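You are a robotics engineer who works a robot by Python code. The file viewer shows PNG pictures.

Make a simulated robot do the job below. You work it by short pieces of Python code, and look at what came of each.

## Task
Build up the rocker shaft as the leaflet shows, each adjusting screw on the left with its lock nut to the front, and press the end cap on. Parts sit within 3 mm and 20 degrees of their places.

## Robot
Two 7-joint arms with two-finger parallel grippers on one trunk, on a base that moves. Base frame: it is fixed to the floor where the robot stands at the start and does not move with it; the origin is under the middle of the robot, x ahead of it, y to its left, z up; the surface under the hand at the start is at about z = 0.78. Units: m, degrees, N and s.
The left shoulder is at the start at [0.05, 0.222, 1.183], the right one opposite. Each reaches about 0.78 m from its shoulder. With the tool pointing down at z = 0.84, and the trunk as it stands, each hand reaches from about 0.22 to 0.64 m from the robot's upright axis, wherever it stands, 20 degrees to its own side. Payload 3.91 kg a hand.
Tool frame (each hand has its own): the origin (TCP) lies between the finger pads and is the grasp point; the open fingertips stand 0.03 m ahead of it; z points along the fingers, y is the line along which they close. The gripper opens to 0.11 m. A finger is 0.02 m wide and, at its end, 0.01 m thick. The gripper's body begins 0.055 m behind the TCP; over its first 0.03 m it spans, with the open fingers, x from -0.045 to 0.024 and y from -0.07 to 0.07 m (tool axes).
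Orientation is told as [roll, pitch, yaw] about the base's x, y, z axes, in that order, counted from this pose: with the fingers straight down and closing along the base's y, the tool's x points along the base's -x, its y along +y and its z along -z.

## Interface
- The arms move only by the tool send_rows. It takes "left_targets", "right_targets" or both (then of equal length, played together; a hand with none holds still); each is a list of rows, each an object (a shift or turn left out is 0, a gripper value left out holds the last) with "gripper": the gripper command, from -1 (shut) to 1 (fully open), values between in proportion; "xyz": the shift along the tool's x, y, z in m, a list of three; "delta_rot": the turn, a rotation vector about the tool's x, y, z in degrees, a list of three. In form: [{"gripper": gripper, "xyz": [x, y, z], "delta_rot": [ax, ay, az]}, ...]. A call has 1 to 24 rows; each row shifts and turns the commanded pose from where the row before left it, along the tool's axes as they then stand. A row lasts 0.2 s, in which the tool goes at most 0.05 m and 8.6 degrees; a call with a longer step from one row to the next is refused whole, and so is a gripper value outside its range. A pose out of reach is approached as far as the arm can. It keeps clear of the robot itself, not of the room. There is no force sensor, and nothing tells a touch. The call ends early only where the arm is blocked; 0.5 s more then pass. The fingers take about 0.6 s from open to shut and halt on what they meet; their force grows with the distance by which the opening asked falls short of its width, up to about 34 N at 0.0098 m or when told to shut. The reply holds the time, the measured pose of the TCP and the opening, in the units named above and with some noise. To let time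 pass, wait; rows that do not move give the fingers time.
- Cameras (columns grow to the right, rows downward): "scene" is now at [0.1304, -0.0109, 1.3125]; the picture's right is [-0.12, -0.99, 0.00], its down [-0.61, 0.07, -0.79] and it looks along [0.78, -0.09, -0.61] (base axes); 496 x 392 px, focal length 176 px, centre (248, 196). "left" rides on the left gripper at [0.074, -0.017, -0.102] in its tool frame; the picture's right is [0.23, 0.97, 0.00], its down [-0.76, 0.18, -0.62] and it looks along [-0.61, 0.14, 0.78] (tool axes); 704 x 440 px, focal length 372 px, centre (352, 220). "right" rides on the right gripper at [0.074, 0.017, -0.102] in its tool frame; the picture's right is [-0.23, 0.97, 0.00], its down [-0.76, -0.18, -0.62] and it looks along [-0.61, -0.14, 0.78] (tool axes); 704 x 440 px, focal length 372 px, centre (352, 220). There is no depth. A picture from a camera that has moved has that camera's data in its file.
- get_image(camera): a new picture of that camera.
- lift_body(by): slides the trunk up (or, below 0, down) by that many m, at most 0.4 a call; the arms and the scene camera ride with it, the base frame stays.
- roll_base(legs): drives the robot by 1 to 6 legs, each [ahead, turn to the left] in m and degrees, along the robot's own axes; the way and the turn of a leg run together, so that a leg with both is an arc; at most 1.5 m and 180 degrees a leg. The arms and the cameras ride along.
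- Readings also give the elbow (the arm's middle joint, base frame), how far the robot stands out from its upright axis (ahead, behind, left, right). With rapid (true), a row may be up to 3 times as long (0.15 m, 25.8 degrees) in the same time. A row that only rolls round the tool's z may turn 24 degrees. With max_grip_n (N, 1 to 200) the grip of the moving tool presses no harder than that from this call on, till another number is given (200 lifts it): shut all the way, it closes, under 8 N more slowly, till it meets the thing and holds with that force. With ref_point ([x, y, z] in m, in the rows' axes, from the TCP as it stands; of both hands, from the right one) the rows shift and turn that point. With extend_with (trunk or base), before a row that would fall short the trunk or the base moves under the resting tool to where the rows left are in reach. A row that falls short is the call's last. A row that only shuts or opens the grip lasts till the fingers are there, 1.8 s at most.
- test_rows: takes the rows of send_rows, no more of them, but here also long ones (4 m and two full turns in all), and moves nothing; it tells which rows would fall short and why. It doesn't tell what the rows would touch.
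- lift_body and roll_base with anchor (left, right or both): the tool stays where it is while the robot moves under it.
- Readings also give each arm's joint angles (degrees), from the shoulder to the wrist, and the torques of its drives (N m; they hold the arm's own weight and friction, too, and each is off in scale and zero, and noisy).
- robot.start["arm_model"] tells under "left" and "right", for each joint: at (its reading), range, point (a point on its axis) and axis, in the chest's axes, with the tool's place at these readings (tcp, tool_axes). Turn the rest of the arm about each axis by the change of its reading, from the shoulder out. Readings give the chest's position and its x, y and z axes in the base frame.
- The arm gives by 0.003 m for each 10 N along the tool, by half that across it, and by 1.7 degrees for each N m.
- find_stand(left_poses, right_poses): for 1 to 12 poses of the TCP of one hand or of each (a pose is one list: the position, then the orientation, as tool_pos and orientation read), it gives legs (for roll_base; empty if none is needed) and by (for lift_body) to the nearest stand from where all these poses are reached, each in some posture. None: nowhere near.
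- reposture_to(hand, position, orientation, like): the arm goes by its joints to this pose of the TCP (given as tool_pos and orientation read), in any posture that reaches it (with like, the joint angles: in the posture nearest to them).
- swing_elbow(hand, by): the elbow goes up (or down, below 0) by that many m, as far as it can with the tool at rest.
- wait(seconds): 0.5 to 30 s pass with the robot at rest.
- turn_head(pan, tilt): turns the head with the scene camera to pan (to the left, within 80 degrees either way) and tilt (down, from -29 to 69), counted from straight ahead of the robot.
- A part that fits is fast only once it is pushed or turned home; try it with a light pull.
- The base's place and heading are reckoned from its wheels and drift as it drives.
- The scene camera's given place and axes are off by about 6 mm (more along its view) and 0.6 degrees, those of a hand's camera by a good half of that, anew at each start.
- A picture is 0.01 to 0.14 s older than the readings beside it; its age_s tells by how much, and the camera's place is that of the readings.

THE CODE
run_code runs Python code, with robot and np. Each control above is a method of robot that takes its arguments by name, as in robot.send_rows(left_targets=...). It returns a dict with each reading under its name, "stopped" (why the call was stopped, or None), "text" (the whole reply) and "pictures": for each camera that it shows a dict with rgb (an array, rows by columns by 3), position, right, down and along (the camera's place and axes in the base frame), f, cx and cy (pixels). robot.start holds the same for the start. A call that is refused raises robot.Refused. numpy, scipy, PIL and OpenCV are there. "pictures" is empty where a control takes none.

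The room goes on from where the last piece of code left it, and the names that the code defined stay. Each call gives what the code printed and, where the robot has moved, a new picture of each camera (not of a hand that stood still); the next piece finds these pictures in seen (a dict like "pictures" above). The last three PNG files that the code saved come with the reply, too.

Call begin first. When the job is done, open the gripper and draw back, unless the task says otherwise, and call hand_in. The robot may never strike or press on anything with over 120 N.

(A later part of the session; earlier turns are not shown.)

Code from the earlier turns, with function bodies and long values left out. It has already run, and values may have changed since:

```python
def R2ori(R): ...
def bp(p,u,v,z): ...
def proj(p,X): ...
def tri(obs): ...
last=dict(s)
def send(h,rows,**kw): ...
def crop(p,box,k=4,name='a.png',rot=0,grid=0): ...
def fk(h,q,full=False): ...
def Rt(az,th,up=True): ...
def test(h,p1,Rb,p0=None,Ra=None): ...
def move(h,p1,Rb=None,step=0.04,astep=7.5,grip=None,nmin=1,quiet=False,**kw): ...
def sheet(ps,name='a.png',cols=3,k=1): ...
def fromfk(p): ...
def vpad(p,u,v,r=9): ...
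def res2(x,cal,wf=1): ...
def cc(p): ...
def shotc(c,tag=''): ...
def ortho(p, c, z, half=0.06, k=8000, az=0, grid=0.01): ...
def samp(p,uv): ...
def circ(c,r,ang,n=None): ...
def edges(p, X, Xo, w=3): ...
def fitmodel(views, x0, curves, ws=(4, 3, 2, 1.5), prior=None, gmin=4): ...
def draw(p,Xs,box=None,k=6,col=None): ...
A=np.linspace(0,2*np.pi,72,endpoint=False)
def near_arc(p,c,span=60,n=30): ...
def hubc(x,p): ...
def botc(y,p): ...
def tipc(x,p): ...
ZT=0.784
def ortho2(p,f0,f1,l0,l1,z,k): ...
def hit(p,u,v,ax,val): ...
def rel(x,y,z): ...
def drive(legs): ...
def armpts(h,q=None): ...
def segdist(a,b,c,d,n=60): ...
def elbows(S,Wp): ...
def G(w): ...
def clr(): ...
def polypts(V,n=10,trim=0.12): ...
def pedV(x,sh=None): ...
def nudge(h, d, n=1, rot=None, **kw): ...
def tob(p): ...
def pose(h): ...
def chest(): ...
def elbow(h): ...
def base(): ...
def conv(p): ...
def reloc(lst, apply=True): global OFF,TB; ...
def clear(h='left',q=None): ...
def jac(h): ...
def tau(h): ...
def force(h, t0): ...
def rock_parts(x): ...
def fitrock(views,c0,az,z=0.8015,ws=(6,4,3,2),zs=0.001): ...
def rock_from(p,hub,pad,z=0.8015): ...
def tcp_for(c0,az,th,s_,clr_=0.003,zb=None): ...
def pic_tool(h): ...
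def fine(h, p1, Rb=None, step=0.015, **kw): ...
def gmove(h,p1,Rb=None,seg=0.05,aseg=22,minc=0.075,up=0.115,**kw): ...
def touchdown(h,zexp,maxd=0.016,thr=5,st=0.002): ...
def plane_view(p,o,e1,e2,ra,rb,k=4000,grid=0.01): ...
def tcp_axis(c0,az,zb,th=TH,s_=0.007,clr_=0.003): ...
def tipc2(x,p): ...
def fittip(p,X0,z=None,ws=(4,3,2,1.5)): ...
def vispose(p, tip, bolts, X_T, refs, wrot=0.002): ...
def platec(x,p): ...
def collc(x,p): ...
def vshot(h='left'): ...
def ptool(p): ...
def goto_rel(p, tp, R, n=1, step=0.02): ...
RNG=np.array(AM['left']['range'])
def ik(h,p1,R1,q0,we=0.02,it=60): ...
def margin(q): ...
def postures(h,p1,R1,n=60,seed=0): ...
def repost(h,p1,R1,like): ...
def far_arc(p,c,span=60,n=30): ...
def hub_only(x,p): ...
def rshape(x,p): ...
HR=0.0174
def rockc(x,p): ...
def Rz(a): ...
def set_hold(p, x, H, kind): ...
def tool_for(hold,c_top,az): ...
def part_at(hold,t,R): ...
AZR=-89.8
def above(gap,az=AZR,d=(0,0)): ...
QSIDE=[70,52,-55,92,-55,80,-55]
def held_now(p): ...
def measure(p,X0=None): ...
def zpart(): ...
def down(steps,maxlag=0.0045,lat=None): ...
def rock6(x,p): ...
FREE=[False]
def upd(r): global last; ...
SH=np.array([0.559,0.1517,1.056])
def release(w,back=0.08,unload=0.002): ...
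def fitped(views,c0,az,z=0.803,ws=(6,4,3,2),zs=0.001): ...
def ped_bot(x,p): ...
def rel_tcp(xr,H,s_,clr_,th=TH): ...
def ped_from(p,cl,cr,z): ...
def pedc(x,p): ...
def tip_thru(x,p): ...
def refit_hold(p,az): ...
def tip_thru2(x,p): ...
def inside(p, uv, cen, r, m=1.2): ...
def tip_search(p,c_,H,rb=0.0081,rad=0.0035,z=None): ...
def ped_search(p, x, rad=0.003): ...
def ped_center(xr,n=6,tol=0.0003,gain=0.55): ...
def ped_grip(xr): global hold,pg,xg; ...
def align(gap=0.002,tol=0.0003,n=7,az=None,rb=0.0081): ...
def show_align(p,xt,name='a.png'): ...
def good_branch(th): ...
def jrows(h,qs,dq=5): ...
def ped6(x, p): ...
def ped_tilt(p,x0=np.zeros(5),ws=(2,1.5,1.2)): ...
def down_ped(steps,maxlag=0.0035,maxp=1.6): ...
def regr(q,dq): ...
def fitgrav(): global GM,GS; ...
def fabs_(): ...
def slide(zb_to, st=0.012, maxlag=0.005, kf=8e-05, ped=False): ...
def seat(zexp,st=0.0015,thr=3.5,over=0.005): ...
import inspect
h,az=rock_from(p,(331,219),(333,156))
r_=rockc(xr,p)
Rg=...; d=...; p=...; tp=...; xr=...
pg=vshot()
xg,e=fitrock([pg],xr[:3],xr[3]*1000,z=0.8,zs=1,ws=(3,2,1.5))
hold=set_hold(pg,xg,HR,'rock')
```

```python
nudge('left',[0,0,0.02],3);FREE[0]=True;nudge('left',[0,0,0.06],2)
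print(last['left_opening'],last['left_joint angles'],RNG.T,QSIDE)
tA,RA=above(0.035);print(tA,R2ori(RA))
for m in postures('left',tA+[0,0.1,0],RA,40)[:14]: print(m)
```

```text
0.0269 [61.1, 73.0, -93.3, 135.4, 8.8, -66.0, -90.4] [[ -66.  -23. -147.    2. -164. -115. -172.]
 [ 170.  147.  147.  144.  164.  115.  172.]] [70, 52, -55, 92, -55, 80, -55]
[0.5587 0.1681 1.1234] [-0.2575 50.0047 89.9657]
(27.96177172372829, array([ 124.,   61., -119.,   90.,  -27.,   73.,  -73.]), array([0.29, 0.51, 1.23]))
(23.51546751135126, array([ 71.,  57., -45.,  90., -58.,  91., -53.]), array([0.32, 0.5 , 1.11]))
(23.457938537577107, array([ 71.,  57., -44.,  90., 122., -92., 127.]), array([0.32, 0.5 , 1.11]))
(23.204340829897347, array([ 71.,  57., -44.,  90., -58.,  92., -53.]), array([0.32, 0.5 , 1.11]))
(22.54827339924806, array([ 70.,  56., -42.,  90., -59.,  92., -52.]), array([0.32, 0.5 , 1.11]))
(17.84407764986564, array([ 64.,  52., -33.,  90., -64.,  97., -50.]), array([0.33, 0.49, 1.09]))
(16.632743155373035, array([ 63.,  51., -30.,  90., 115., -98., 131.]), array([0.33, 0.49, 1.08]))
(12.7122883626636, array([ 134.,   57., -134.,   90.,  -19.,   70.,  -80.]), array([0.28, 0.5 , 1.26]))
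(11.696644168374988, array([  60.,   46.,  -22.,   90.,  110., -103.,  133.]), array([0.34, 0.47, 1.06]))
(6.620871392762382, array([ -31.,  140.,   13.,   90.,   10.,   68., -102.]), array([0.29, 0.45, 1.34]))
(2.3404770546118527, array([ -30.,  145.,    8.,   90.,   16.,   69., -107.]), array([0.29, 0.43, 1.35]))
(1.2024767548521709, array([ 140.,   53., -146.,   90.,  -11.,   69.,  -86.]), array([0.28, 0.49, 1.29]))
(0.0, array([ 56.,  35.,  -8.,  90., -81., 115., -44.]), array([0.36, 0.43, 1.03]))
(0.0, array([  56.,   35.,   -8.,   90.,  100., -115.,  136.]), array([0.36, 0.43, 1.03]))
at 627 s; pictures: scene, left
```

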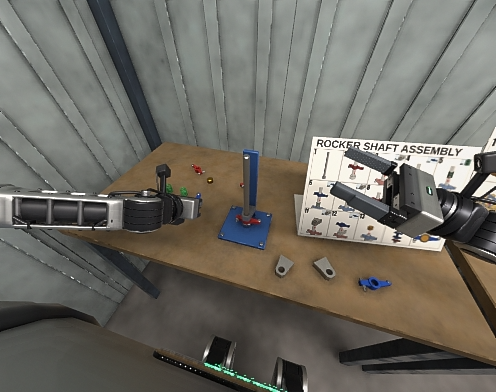

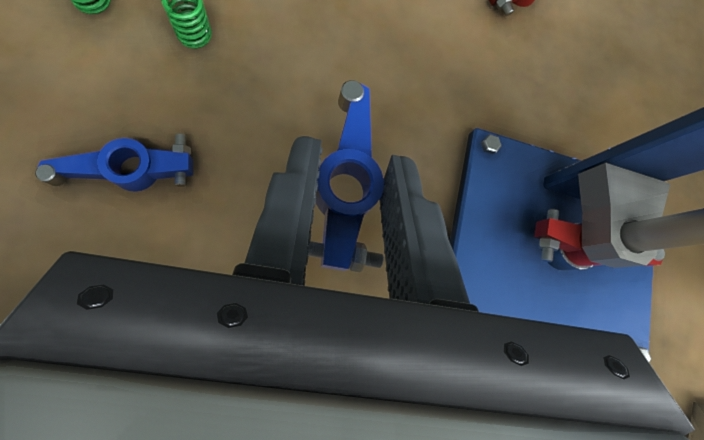

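```python
def jshow(qs,h='left',n=8):
    q0=np.array(last[h+'_joint angles'],float);c_,C=chest()
    for q1 in qs:
        q1=np.array(q1,float)
        for i in range(1,n+1):
            q=q0+(q1-q0)*i/n;p1,Rb=fk(h,q);R=C@Rb
            print(np.round(c_+C@p1,3),'z',np.round(R[:,2],2),'x',np.round(R[:,0],2),clear(h,q))
        q0=q1
QS2=[71,57,-45,90,-58,91,-53]
jshow([QS2]);print();jshow([[71,57,-44,90,122,-92,127]])
```

```text
[0.578 0.264 0.954] z [ 0.89 -0.2  -0.42] x [0.44 0.1  0.89] (0.21, 'fore', 'shaft')
[0.61  0.224 1.019] z [ 0.87 -0.45 -0.19] x [0.27 0.12 0.96] (0.194, 'fore', 'shaft')
[0.616 0.193 1.074] z [ 0.74 -0.67 -0.04] x [0.14 0.1  0.99] (0.189, 'fore', 'shaft')
[0.607 0.175 1.111] z [ 0.55 -0.83 -0.01] x [0.05 0.02 1.  ] (0.197, 'fore', 'shaft')
[0.592 0.173 1.129] z [ 0.36 -0.93 -0.09] x [-0.02 -0.1   0.99] (0.216, 'fore', 'plateL')
[0.58  0.188 1.132] z [ 0.21 -0.94 -0.25] x [-0.05 -0.27  0.96] (0.243, 'fore', 'plateL')
[0.57  0.221 1.127] z [ 0.1  -0.89 -0.45] x [-0.05 -0.46  0.89] (0.276, 'fore', 'plateL')
[0.561 0.268 1.121] z [ 0.01 -0.76 -0.64] x [ 0.   -0.64  0.76] (0.312, 'fore', 'plateL')

[0.538 0.33  0.897] z [ 0.68  0.15 -0.72] x [0.49 0.64 0.59] (0.21, 'fore', 'shaft')
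[0.553 0.342 0.904] z [ 0.57  0.17 -0.8 ] x [0.07 0.96 0.25] (0.194, 'fore', 'shaft')
[0.563 0.344 0.917] z [ 0.46  0.13 -0.88] x [-0.44  0.89 -0.11] (0.189, 'fore', 'shaft')
[0.57  0.337 0.938] z [ 0.36  0.01 -0.93] x [-0.83  0.46 -0.31] (0.198, 'fore', 'shaft')
[0.573 0.321 0.968] z [ 0.26 -0.15 -0.95] x [-0.96 -0.12 -0.24] (0.218, 'fore', 'plateL')
[0.573 0.301 1.009] z [ 0.17 -0.36 -0.92] x [-0.81 -0.58  0.07] (0.246, 'fore', 'plateL')
[0.568 0.282 1.062] z [ 0.09 -0.57 -0.81] x [-0.45 -0.75  0.48] (0.28, 'fore', 'plateL')
[0.558 0.27  1.125] z [ 0.01 -0.76 -0.65] x [-0.01 -0.65  0.76] (0.316, 'fore', 'plateL')
at 627 s; pictures: none, as the robot has not moved
```

```python
qn=np.array(last['left_joint angles'])
Q1=ik('left',[0.54,0.42,0.98],Rt(5,50),qn);Q2=ik('left',[0.56,0.37,1.12],Rt(-85,50),QS2);print(Q1,Q2)
jshow([Q1,Q2,QS2],n=5)
```

```text
[  72.7258   93.1635  -84.7949  129.0211   40.1017  -46.676  -118.7894] [ 69.8754  64.4615 -42.49    78.6932 -55.9172  99.0261 -63.0282]
[0.524 0.333 0.906] z [ 0.75  0.09 -0.66] x [0.66 0.04 0.75] (0.24, 'fore', 'shaft')
[0.53  0.356 0.92 ] z [ 0.74  0.09 -0.67] x [0.67 0.04 0.74] (0.251, 'fore', 'shaft')
[0.535 0.378 0.937] z [ 0.74  0.09 -0.67] x [0.67 0.04 0.74] (0.265, 'fore', 'shaft')
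[0.538 0.399 0.957] z [ 0.74  0.08 -0.66] x [0.66 0.04 0.75] (0.284, 'fore', 'shaft')
[0.54 0.42 0.98] z [ 0.76  0.07 -0.64] x [0.64 0.06 0.77] (0.305, 'fore', 'shaft')
[0.621 0.38  1.097] z [ 0.96 -0.24 -0.17] x [0.19 0.03 0.98] (0.306, 'fore', 'shaft')
[0.628 0.33  1.18 ] z [ 0.79 -0.6   0.09] x [-0.12 -0.01  0.99] (0.32, 'fore', 'shaft')
[0.604 0.301 1.197] z [ 0.51 -0.86  0.  ] x [-0.22 -0.13  0.97] (0.34, 'fore', 'plateL')
[0.582 0.315 1.165] z [ 0.27 -0.91 -0.31] x [-0.16 -0.36  0.92] (0.368, 'fore', 'plateL')
[0.56 0.37 1.12] z [ 0.07 -0.76 -0.64] x [ 0.06 -0.64  0.77] (0.396, 'fore', 'plateL')
[0.562 0.35  1.12 ] z [ 0.06 -0.76 -0.64] x [ 0.05 -0.64  0.76] (0.378, 'fore', 'plateL')
[0.564 0.329 1.12 ] z [ 0.04 -0.76 -0.65] x [ 0.04 -0.65  0.76] (0.361, 'fore', 'plateL')
[0.564 0.309 1.12 ] z [ 0.03 -0.76 -0.65] x [ 0.02 -0.65  0.76] (0.344, 'fore', 'plateL')
[0.563 0.288 1.12 ] z [ 0.02 -0.76 -0.65] x [ 0.01 -0.65  0.76] (0.327, 'fore', 'plateL')
[0.561 0.268 1.121] z [ 0.01 -0.76 -0.64] x [ 0.   -0.64  0.76] (0.312, 'fore', 'plateL')
at 627 s; pictures: none, as the robot has not moved
```

```python
rows,pts=jrows('left',[Q1,Q2,QS2],6);send('left',rows)
print(pose('left')[0],last['left_joint angles'],last['left_opening'])
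ZS=0.8485
move('left',*above(0.035))
print(test('left',*above(ZS-SH[2])))
p=vshot();c_,Rp_=held_now(p)
xg2,e=fitrock([p],c_,AZR,z=c_[2],zs=1,ws=(3,2,1.5));print('hold check mm',(xg2[:3]-c_)*1000,xg2[3]*1000,e)
```

```text
[0.5626 0.2711 1.12  ] [99.4, 63.6, -85.9, 89.7, -41.6, 79.0, -63.6] 0.0269
left at [0.5598 0.1638 1.1251] err mm [ 1.1 -4.3  1.7] deg [-0.2   0.23  0.1 ] open 0.0269 q [99.3, 53.8, -85.0, 97.4, -45.7, 66.9, -50.2]
every row is in reach
hold check mm [-0.036  -0.0276  0.2299] -89.35948694312248 0.1016789387167984
at 637 s; pictures: scene, left
```

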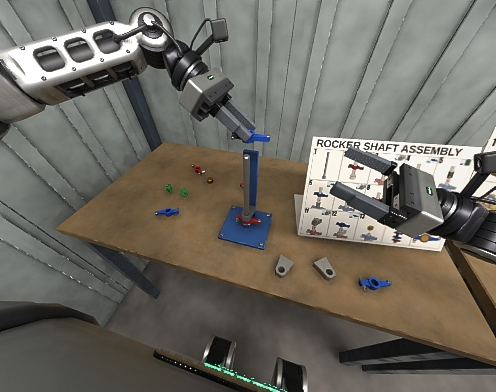

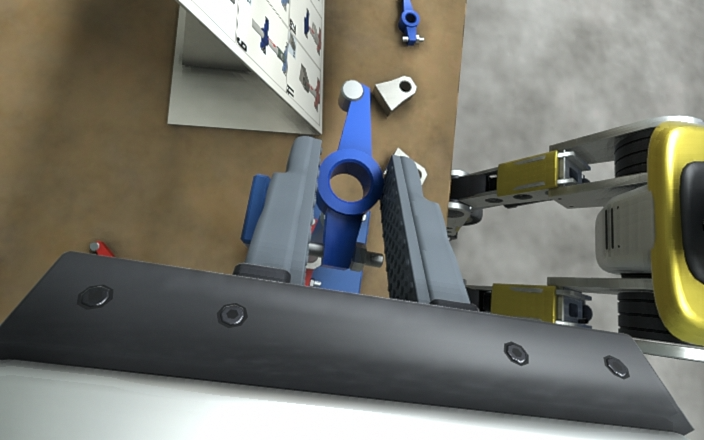

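```python
goto_rel(p,*above(0.006),2)
p,xt,d=align(az=AZR)
show_align(p,xt)
```

```text
align d mm [ 1.25 -2.1  -4.86] rot [-0.05  0.19  0.28] score 1.64 tip [0.5591 0.1519 1.056 ]
align d mm [-0.35  0.95  0.66] rot [-0.08  0.16  0.28] score 1.85 tip [0.5594 0.1531 1.056 ]
align d mm [-0.05 -0.2   0.96] rot [-0.07  0.16  0.38] score 1.84 tip [0.5585 0.1525 1.056 ]
at 640 s; pictures: scene, left, a.png
```

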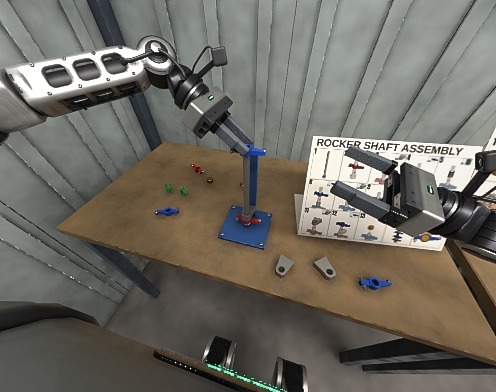

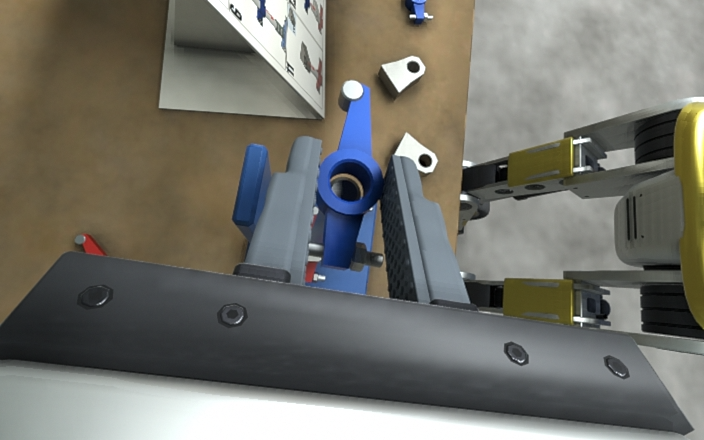

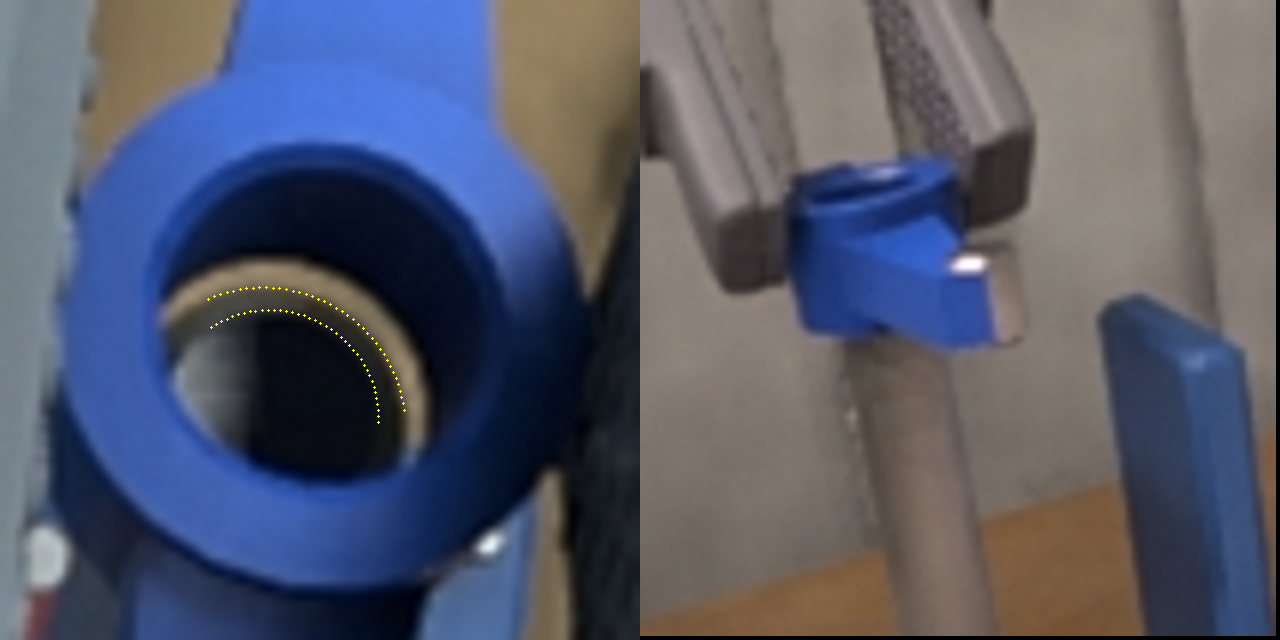

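```python
FREE[0]=False
ok=down([0.002,0.002,0.002,0.003,0.004,0.006,0.008]);print(ok,fabs_())
```

```text
bottom 1.0564 lag 1.0 xy [-0.7  0.2] tilt [-0.2 -0. ] F [ 1.2 -1.5  0.1] 0.0269
  bottom 1.0530 lag -0.4 xy [-0.4  0.5] tilt [-0.1 -0.1] F [ 1.5 -1.6 -0.1] 0.0269
  bottom 1.0517 lag 0.3 xy [-0.9 -0.1] tilt [-0.  -0.1] F [ 1.  -1.3 -0.1] 0.0269
  bottom 1.0489 lag 0.4 xy [-0.6 -0.1] tilt [-0.2  0.1] F [ 1.7 -3.   0.8] 0.0269
  bottom 1.0438 lag -0.7 xy [-0.3  0.4] tilt [-0.2  0.1] F [ 2.7 -4.4  0.9] 0.0269
  bottom 1.0389 lag 0.4 xy [-0.8  0. ] tilt [-0.2  0.2] F [ 2.8 -4.4  0.9] 0.0269
  bottom 1.0311 lag 0.6 xy [-0.5 -0. ] tilt [-0.1  0.1] F [ 3.  -4.7  0.4] 0.0269
True [ 0.9232 -2.5288  0.3364]
at 645 s; pictures: scene, left
```

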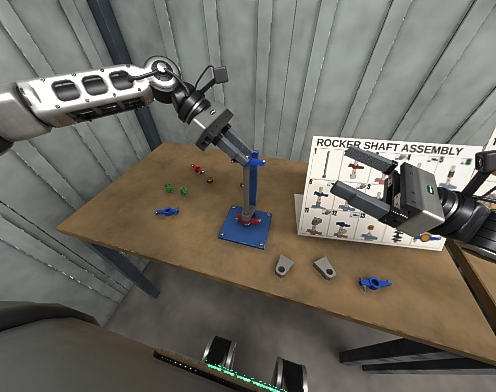

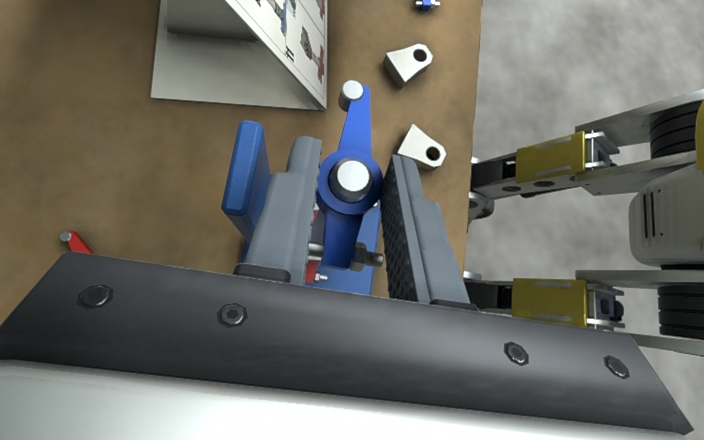

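```python
ok=slide(ZS+0.005);print(ok)
if ok: zb=seat(ZS);print(zb)
```

```text
bottom 1.0196 lag 0.5 xy [-1.  -0.2] F [ 1.5 -2.3  0.9] 0.0269 
  bottom 1.0067 lag -0.9 xy [-0.2 -0.4] F [-1.1 -2.2  0.9] 0.0269 
  bottom 0.9941 lag -0.6 xy [-0.3 -0.3] F [ 0.9 -2.1  0.3] 0.0269 
  bottom 0.9826 lag 0.6 xy [0.1 0.8] F [-0.5 -0.6 -0.2] 0.0269 
  bottom 0.9709 lag 0.3 xy [-0.1  0.5] F [-1.1 -0.3  0.5] 0.0269 
  bottom 0.9594 lag 0.5 xy [ 0.2 -0.1] F [-3.2  0.1  0.8] 0.0269 
  bottom 0.9461 lag -1.4 xy [-0.8 -1. ] F [ 0.1 -2.2  0.2] 0.0269 
  bottom 0.9334 lag -0.6 xy [-1.9 -0.8] F [1.5 0.6 0.2] 0.0269 
  bottom 0.9223 lag 0.9 xy [-1.  0.] F [-0.3  0.7  0.5] 0.0269 
  bottom 0.9105 lag 0.2 xy [-0.1  0. ] F [ 0.3 -1.8  0.7] 0.0269 
  bottom 0.8986 lag 0.1 xy [ 0.1 -0.7] F [ 0.  -1.4  1.2] 0.0269 
  bottom 0.8851 lag -1.6 xy [ 0.1 -0. ] F [-0.8  0.9  0.8] 0.0269 
  bottom 0.8732 lag 0.2 xy [ 0.4 -0.1] F [-3.3  0.5  0.6] 0.0269 
  bottom 0.8614 lag 0.1 xy [0.5 0.1] F [-3.9 -0.2  0.7] 0.0269 
  bottom 0.8538 lag 0.3 xy [-0.5  0.5] F [-1.4  0.4  0.3] 0.0269 
True
  seat: bottom 0.8518 (3.3 mm over) [-1.   0.7  0.2]
  seat: bottom 0.8507 (2.2 mm over) [-0.8  1.1  0.2]
  seat: bottom 0.8498 (1.3 mm over) [-0.6  1.5  0.2]
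  seat: bottom 0.8496 (1.1 mm over) [-0.7  1.2  2.1]
  seat: bottom 0.8499 (1.4 mm over) [-1.3  1.3  5.3]
0.8499097042686079
at 661 s; pictures: scene, left
```

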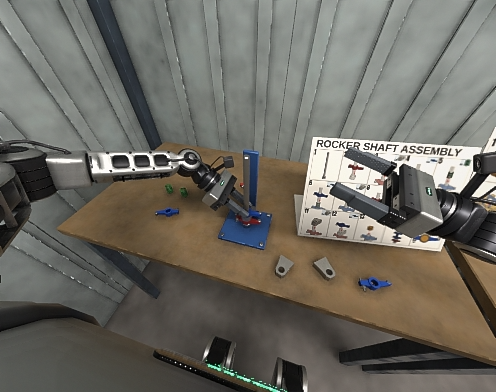

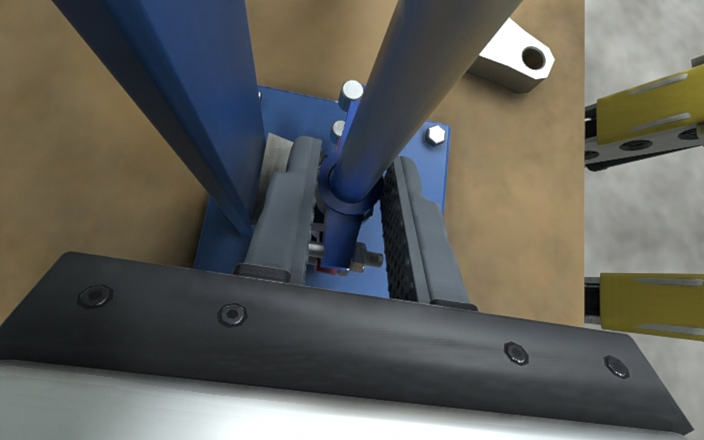

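```python
release(0.034)
p=vshot();u,v=proj(p,[SH[0],SH[1],0.85]).astype(int)
crop(p,(u-100,v-80,u+100,v+80),4,'a.png')
print(pose('left')[0],last['left_joint angles'])
```

```text
open 0.0336
[0.5596 0.2237 0.9372] [79.2, 60.2, -92.6, 94.3, -46.8, 56.9, -76.8]
at 665 s; pictures: scene, left, a.png
```

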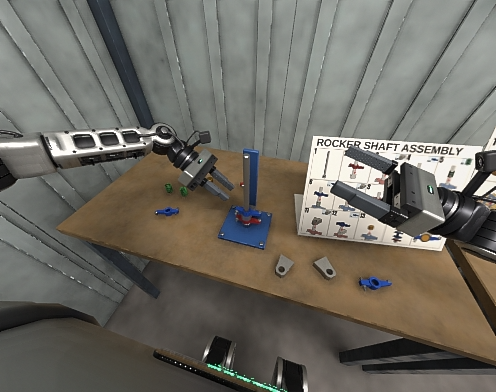

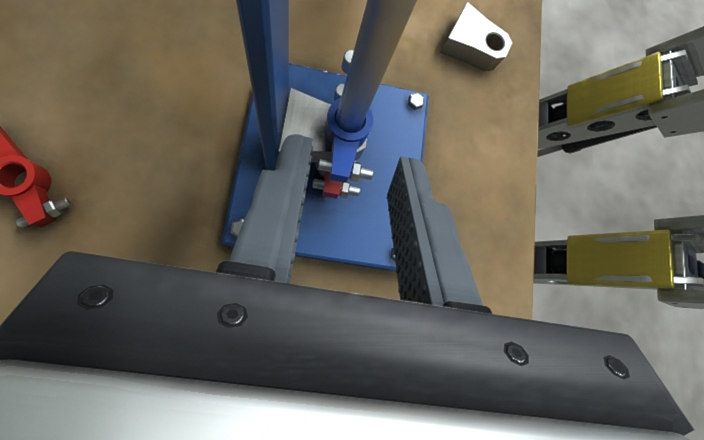

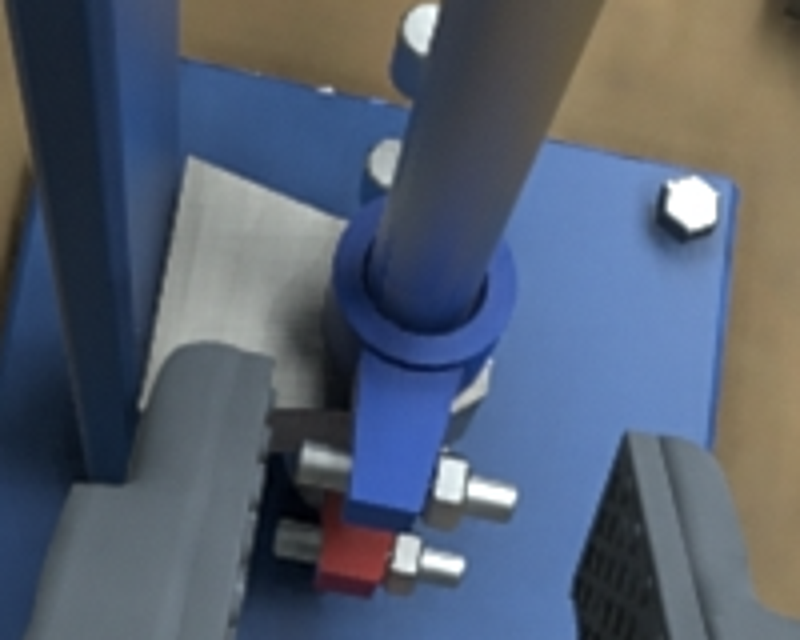

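```python
ZTOP=0.8497+HR
send('left',[{'gripper':G(0.052)}])
tp,Rg=tcp_for([0.65,0.446],-50,50,0.005,0.008)
print(tp,test('left',tp+[0,0,0.06],Rg))
gmove('left',[0.58,0.33,0.95],Rt(-70,50),seg=0.1)
gmove('left',tp+[0,0,0.06],Rg,seg=0.1)
p=vshot();u,v=proj(p,[0.65,0.446,0.80]).astype(int)
crop(p,(u-60,v-60,u+60,v+60),6,'a.png',grid=10)
print(test('left',tp,Rg))
```

```text
[0.6384 0.4598 0.8189] every row is in reach
left at [0.5779 0.3316 0.9506] err mm [-2.1  1.6  0.6] deg [0.19 0.07 0.24] open 0.0519 q [78.3, 72.9, -89.9, 92.1, -46.2, 53.7, -71.9]
   min clearance (0.257, 'fore', 'plateL') elbow [0.2534 0.537  1.1279]
left at [0.6374 0.4581 0.879 ] err mm [-1.1 -1.7  0.1] deg [ 0.38  0.32 -0.16] open 0.0519 q [69.6, 66.6, -90.3, 62.7, -34.3, 50.8, -84.5]
   min clearance (0.357, 'fore', 'plateL') elbow [0.2809 0.5243 1.1031]
every row is in reach
at 670 s; pictures: scene, left, a.png
```

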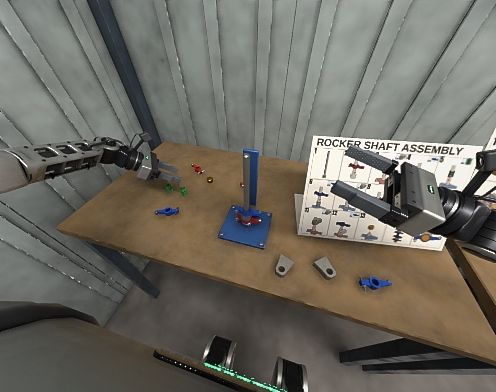

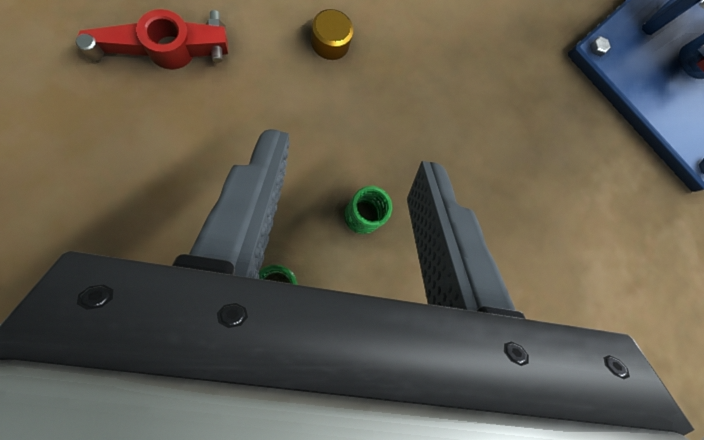

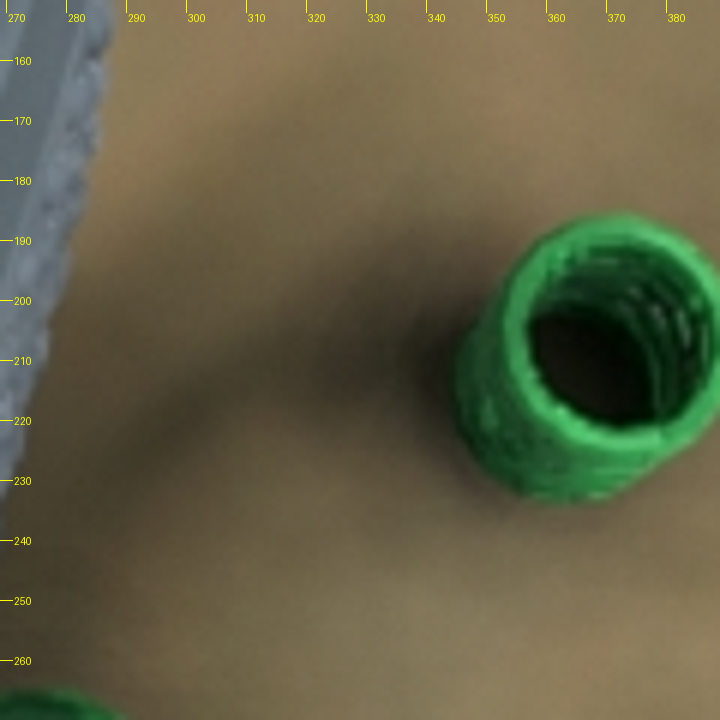

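```python
p1=p
b=bp(p1,362.5,216,0.783);print('bottom',b)
for z in (0.81,0.815,0.82): print(z,bp(p1,372.3,205.5,z))
move('left',pose('left')[0]+[-0.055,0.03,0.0])
p2=vshot();u,v=proj(p2,b+[0,0,0.015]).astype(int)
crop(p2,(u-50,v-50,u+50,v+50),7,'a.png',grid=10)
```

```text
bottom [0.6361 0.4288 0.783 ]
0.81 [0.6366 0.4282 0.81  ]
0.815 [0.6365 0.4298 0.815 ]
0.82 [0.6364 0.4314 0.82  ]
left at [0.5835 0.4889 0.8783] err mm [ 1.   1.1 -0.8] deg [-0.08 -0.06 -0.2 ] open 0.0519 q [65.5, 76.8, -88.9, 71.0, -31.7, 50.8, -88.9]
at 671 s; pictures: scene, left, a.png
```

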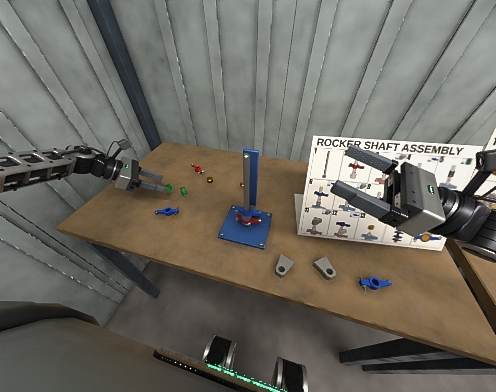

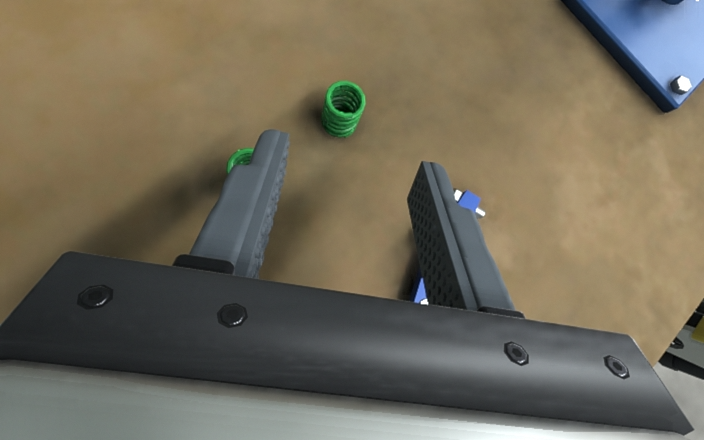

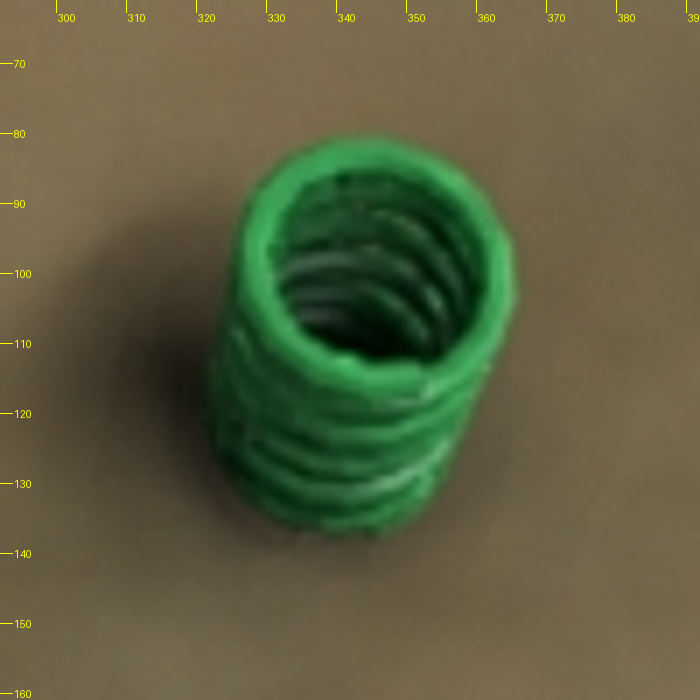

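```python
def sprc_full(x,p):
    c0=np.array(x[:3]);fa=far_arc(p,c0,80);na=near_arc(p,c0,70);cb=np.array([x[0],x[1],x[5]])
    return [(circ(c0,x[3],fa),circ(c0,0.02,fa)),(circ(c0,x[4],A),circ(c0,0.02,A)),(circ(cb,x[3],na),circ(cb,0.02,na))]
X=tri([(p1,372.3,205.5),(p2,346,99)]);print(X)
X=X[0] if isinstance(X,tuple) else X
xs,e=fitmodel([p1,p2],[X[0],X[1],X[2],0.0107,0.0083,0.784],sprc_full,ws=(2,1.5,1.2));print(xs,e)
sheet([draw(q,[k[0] for k in sprc_full(xs,q)]) for q in (p1,p2)],'a.png',2)
```

```text
(array([0.6365, 0.4287, 0.8121]), [array([ 0.4, -0.1]), array([-0.4,  0.2])])
[0.6361 0.429  0.8134 0.0107 0.0086 0.7831] 0.2130306226494709
at 671 s; pictures: a.png
```

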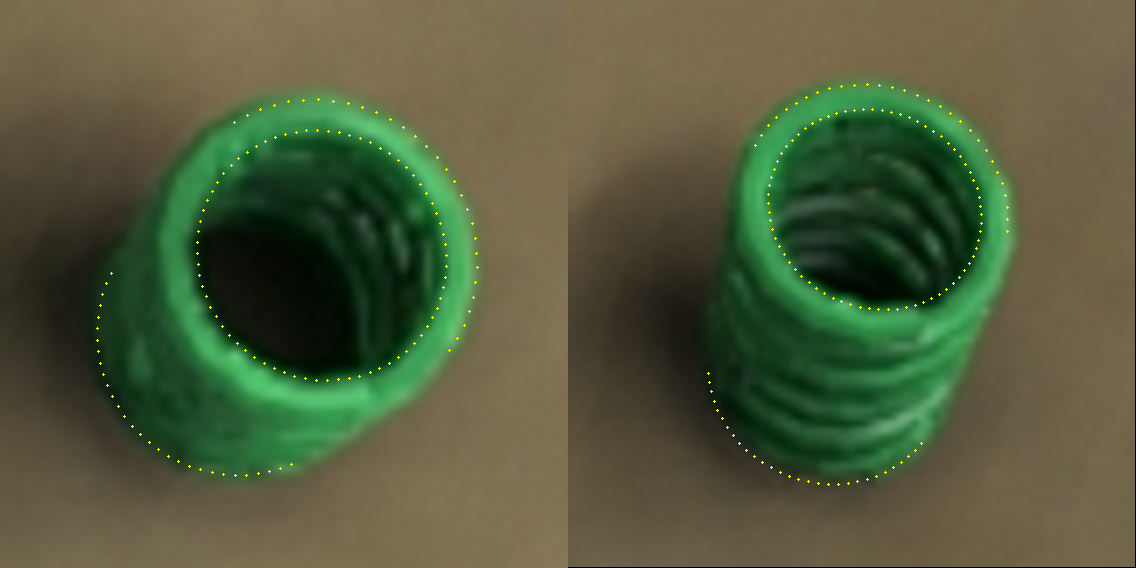

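```python
SRO,SRI,HS=0.0108,0.0085,0.031
def sprc(x,p):
    c0=np.array(x[:3]);fa=far_arc(p,c0,60)
    return [(circ(c0,SRO,fa),circ(c0,0.02,fa)),(circ(c0,SRI,A),circ(c0,0.02,A))]
def fitspr(views,c0,z=0.8134,zs=0.001,ws=(4,3,2,1.5)):
    return fitmodel(views,[c0[0],c0[1],z],sprc,ws=ws,prior=lambda y:np.array([(y[2]-z)/zs*3]))
AZS=-50
send('left',[{'gripper':G(0.046)}])
tp,Rg=tcp_for(xs,AZS,50,0.008,0.005)
move('left',tp+[0,0,0.045],Rg)
p=vshot();xr,e=fitspr([p],xs);print(xr,e)
tp,Rg=tcp_for(xr,AZS,50,0.008,0.005)
goto_rel(p,tp+[0,0,.012],Rg,3)
p=vshot();xr,e=fitspr([p],xr);print(xr,e)
tp,Rg=tcp_for(xr,AZS,50,0.008,0.005)
goto_rel(p,tp,Rg,2)
p=vshot();xr,e=fitspr([p],xr);tp,Rg=tcp_for(xr,AZS,50,0.008,0.005);d=tp-ptool(p)[0];print(xr,e,'to go',d*1000,Rg.T@d*1000)
draw(p,[k[0] for k in sprc(xr,p)]).save('a.png')
```

```text
left at [0.6258 0.4409 0.861 ] err mm [-0.7  0.4  0.1] deg [ 0.04  0.11 -0.04] open 0.0458 q [65.8, 68.1, -88.9, 68.5, -34.6, 45.8, -84.2]
[0.6361 0.429  0.8134] 0.21343950487719987
[0.6363 0.4291 0.8134] 0.2554761001536464
[0.6368 0.4291 0.8134] 0.11369666832594053 to go [-0.4332  0.4877  1.3614] [ 0.6237  0.0184 -1.3746]
at 676 s; pictures: scene, left, a.png
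```

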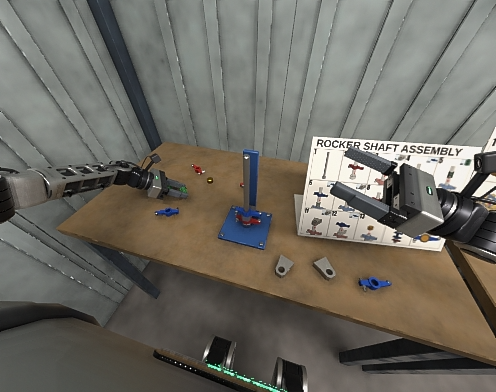

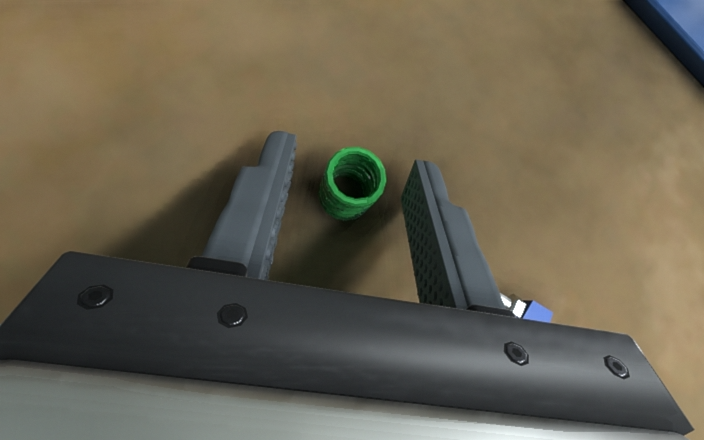

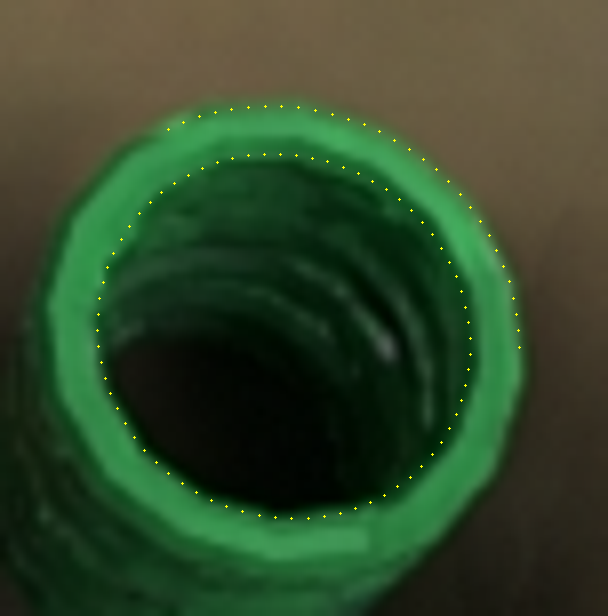

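```python
FREE[0]=False
send('left',[{'gripper':G(0.028)}]);send('left',[{'gripper':-1}],max_grip_n=12)
print(last['left_opening'])
pg=vshot();xg,e=fitspr([pg],xr,zs=0.001,ws=(3,2,1.5));print(xg,e)
xg1,e=fitspr([pg],xr,zs=1,ws=(3,2,1.5));print(xg1,e)
xf,e=fitmodel([pg],[*xg,SRO,SRI,0.783],sprc_full,ws=(2,1.5),prior=lambda y:np.array([(y[2]-0.8134)*3000]));print(xf,e)
hold=set_hold(pg,[*xg,AZS/1000],HS,'spring');print(hold)
draw(pg,[k[0] for k in sprc_full(xf,pg)]).save('a.png')
```

```text
0.023
[0.6373 0.4294 0.8134] 0.21573040611012434
[0.6373 0.4293 0.8132] 0.22020624391742716
[0.6373 0.4295 0.8134 0.011  0.0084 0.7833] 0.13124479041600243
{'t': array([ 0.0084, -0.0004,  0.0118]), 'R': array([[ 0.6442, -0.0004,  0.7649],
       [-0.0006, -1.    , -0.0001],
       [ 0.765 , -0.0004, -0.6441]]), 'H': 0.031, 'kind': 'spring'}
at 679 s; pictures: scene, left, a.png
```

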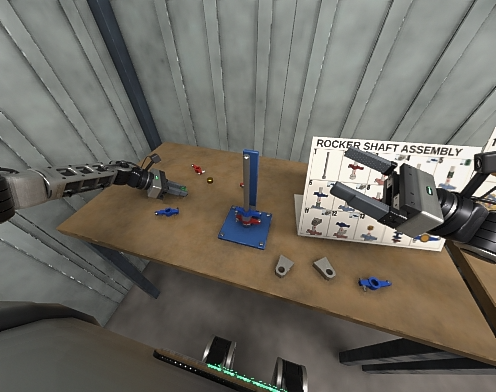

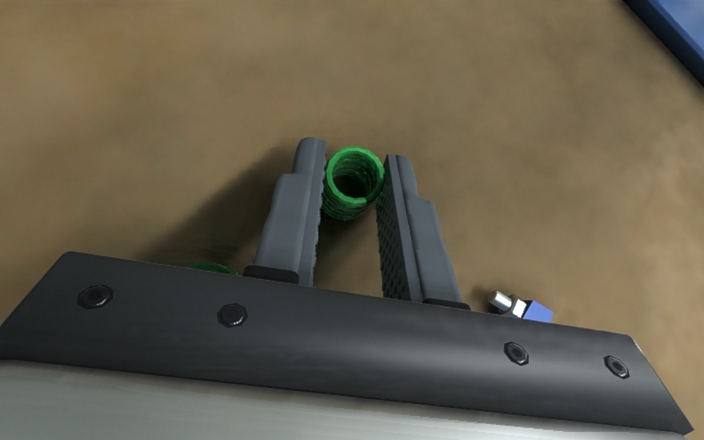

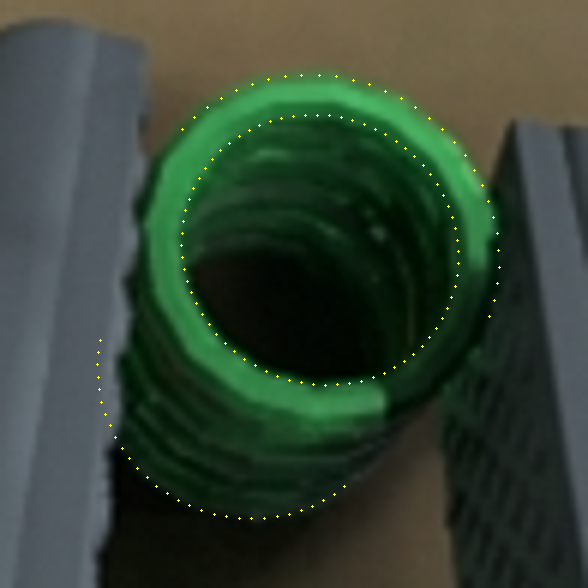

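```python
nudge('left',[0,0,0.02],3);FREE[0]=True;nudge('left',[0,0,0.08],3)
tA,RA=above(0.035)
gmove('left',tA+[0,0.12,0],RA,seg=0.1)
move('left',tA,RA)
ZS=ZTOP
print(test('left',*above(ZS-SH[2])))
p=vshot();c_,Rp_=held_now(p)
xg2,e=fitspr([p],c_,z=c_[2],zs=0.001,ws=(3,2,1.5));print('hold check mm',(xg2[:3]-c_)*1000,e,last['left_opening'])
goto_rel(p,*above(0.008),2)
p=vshot();c_,Rp_=held_now(p);print(c_-SH-[0,0,HS])
show_align(p,SH)
```

```text
left at [0.5591 0.284  1.1241] err mm [ 0.5 -2.2  0.9] deg [-0.1   0.07 -0.1 ] open 0.023 q [97.9, 64.6, -82.8, 88.1, -41.8, 82.6, -63.9]
   min clearance (0.328, 'fore', 'plateL') elbow [0.2948 0.5175 1.1745]
left at [0.5581 0.1675 1.1238] err mm [-0.5  1.4  0.6] deg [ 0.3  -0.19 -0.1 ] open 0.023 q [98.2, 54.1, -83.8, 97.9, -46.9, 67.7, -50.0]
every row is in reach
hold check mm [0.1318 0.1229 0.5385] 0.16966728254029412 0.023
[ 0.0018 -0.0004  0.0056]
at 686 s; pictures: scene, left, a.png
```

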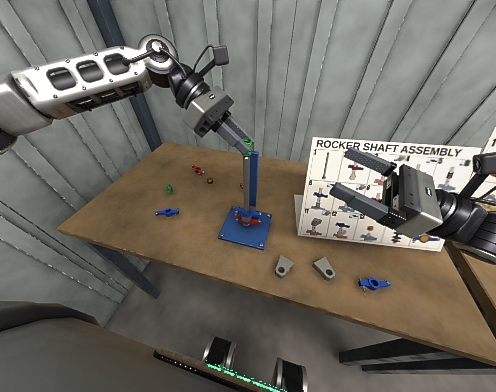

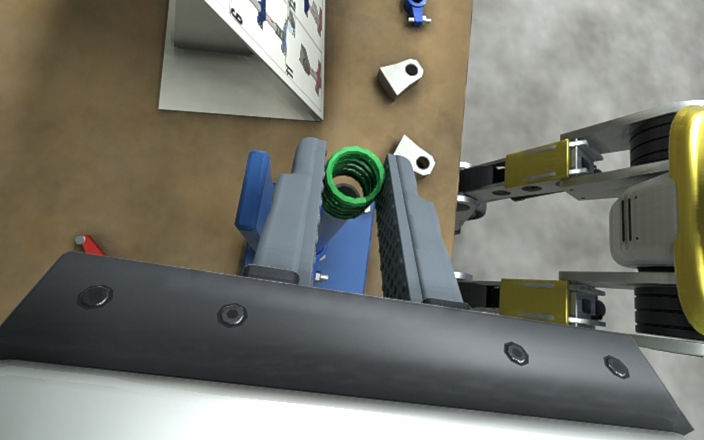

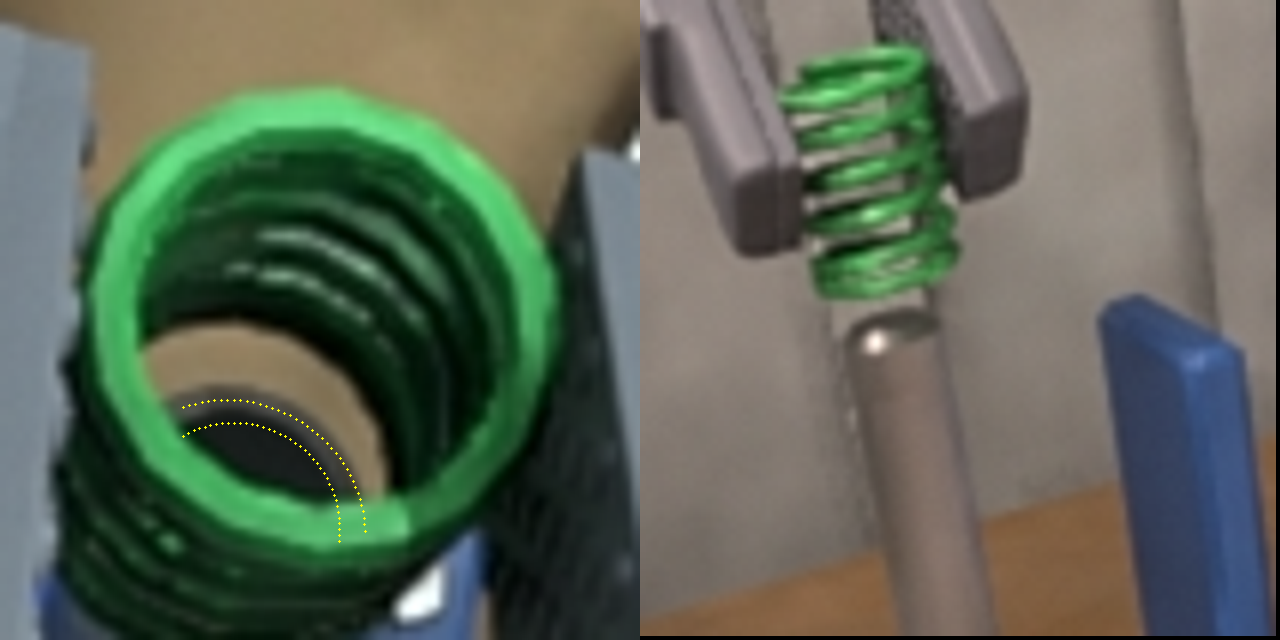

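```python
p,xt,d=align(az=AZR,rb=0.0083,gap=0.0025,tol=0.0004)
show_align(p,xt)
```

```text
align d mm [-1.6  -0.25 -3.17] rot [-0.04 -0.31  0.07] score 1.62 tip [0.5592 0.1511 1.056 ]
align d mm [-0.85 -0.7  -2.41] rot [-0.09 -0.29  0.17] score 1.63 tip [0.5593 0.1521 1.056 ]
align d mm [0.85 0.4  1.07] rot [-0.05 -0.17  0.1 ] score 1.57 tip [0.56  0.153 1.056]
align d mm [-0.05  0.1  -1.1 ] rot [-0.09 -0.18  0.19] score 1.51 tip [0.5593 0.152  1.056 ]
at 690 s; pictures: scene, left, a.png
```

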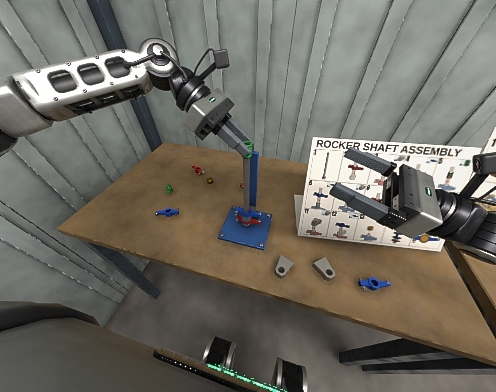

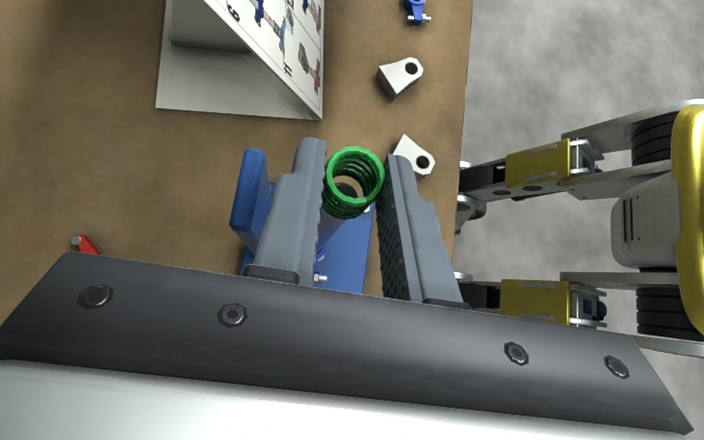

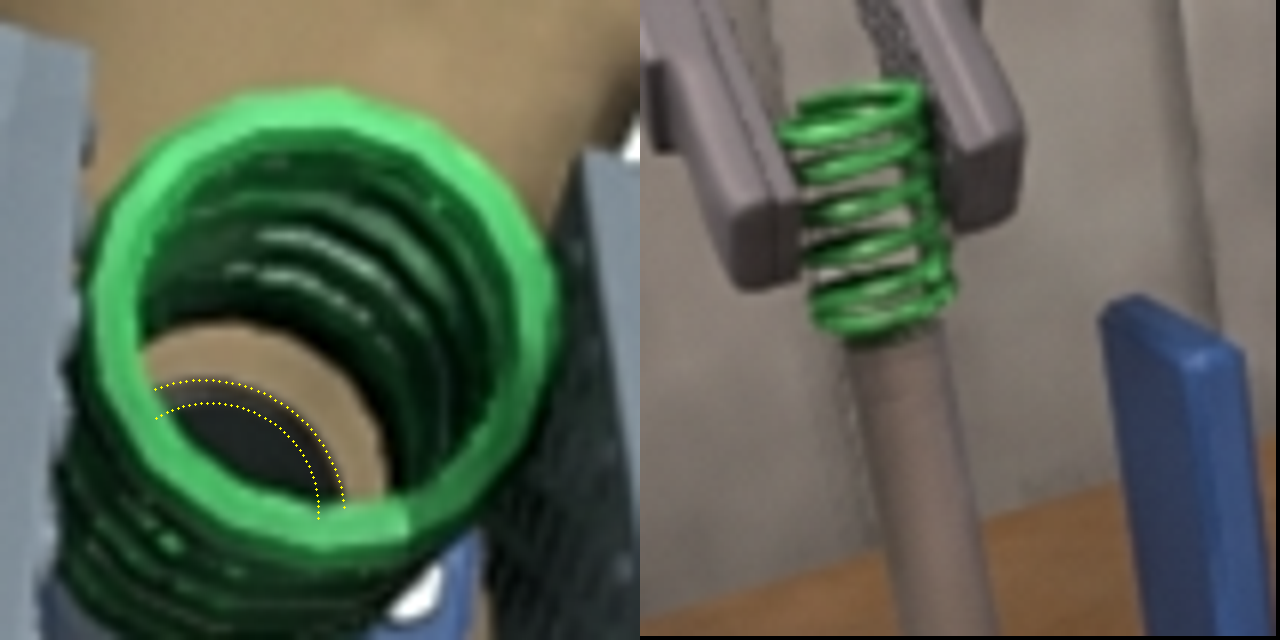

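```python
FREE[0]=False
ok=down([0.002,0.002,0.002,0.002,0.003,0.004,0.006,0.008,0.008]);print(ok,fabs_())
p=vshot();show_align(p,xt)
```

```text
bottom 1.0575 lag 0.5 xy [-0.4 -0.1] tilt [ 0.2 -0.2] F [0.  0.3 0.5] 0.023
  bottom 1.0551 lag 0.1 xy [-0.2  0.1] tilt [ 0.2 -0.1] F [ 0.8 -0.2  0.3] 0.023
  bottom 1.0536 lag 0.6 xy [-0.  -0.5] tilt [ 0.3 -0.1] F [ 0.6 -0.1  0.2] 0.023
  bottom 1.0507 lag -0.4 xy [-0.4 -0.8] tilt [ 0.3 -0.1] F [ 0.9 -0.1  0.1] 0.023
  bottom 1.0471 lag -1.0 xy [-0.2  0.4] tilt [ 0.3 -0. ] F [ 0.8 -0.2  0.1] 0.023
  bottom 1.0426 lag -1.4 xy [-0.5  0.1] tilt [0.2 0. ] F [ 0.8 -0.5  0.1] 0.023
  bottom 1.0371 lag -0.9 xy [ 1.2 -0.4] tilt [ 0.2 -0. ] F [ 1.4 -0.8 -0.2] 0.023
  bottom 1.0282 lag -1.8 xy [-0.9  1.1] tilt [ 0.2 -0.1] F [ 1.3 -0.7 -0. ] 0.023
  bottom 1.0210 lag -1.1 xy [-0.6 -1.3] tilt [ 0.3 -0.1] F [0.9 1.  0.5] 0.023
True [-0.5311  1.5465  1.3147]
at 696 s; pictures: scene, left, a.png
```

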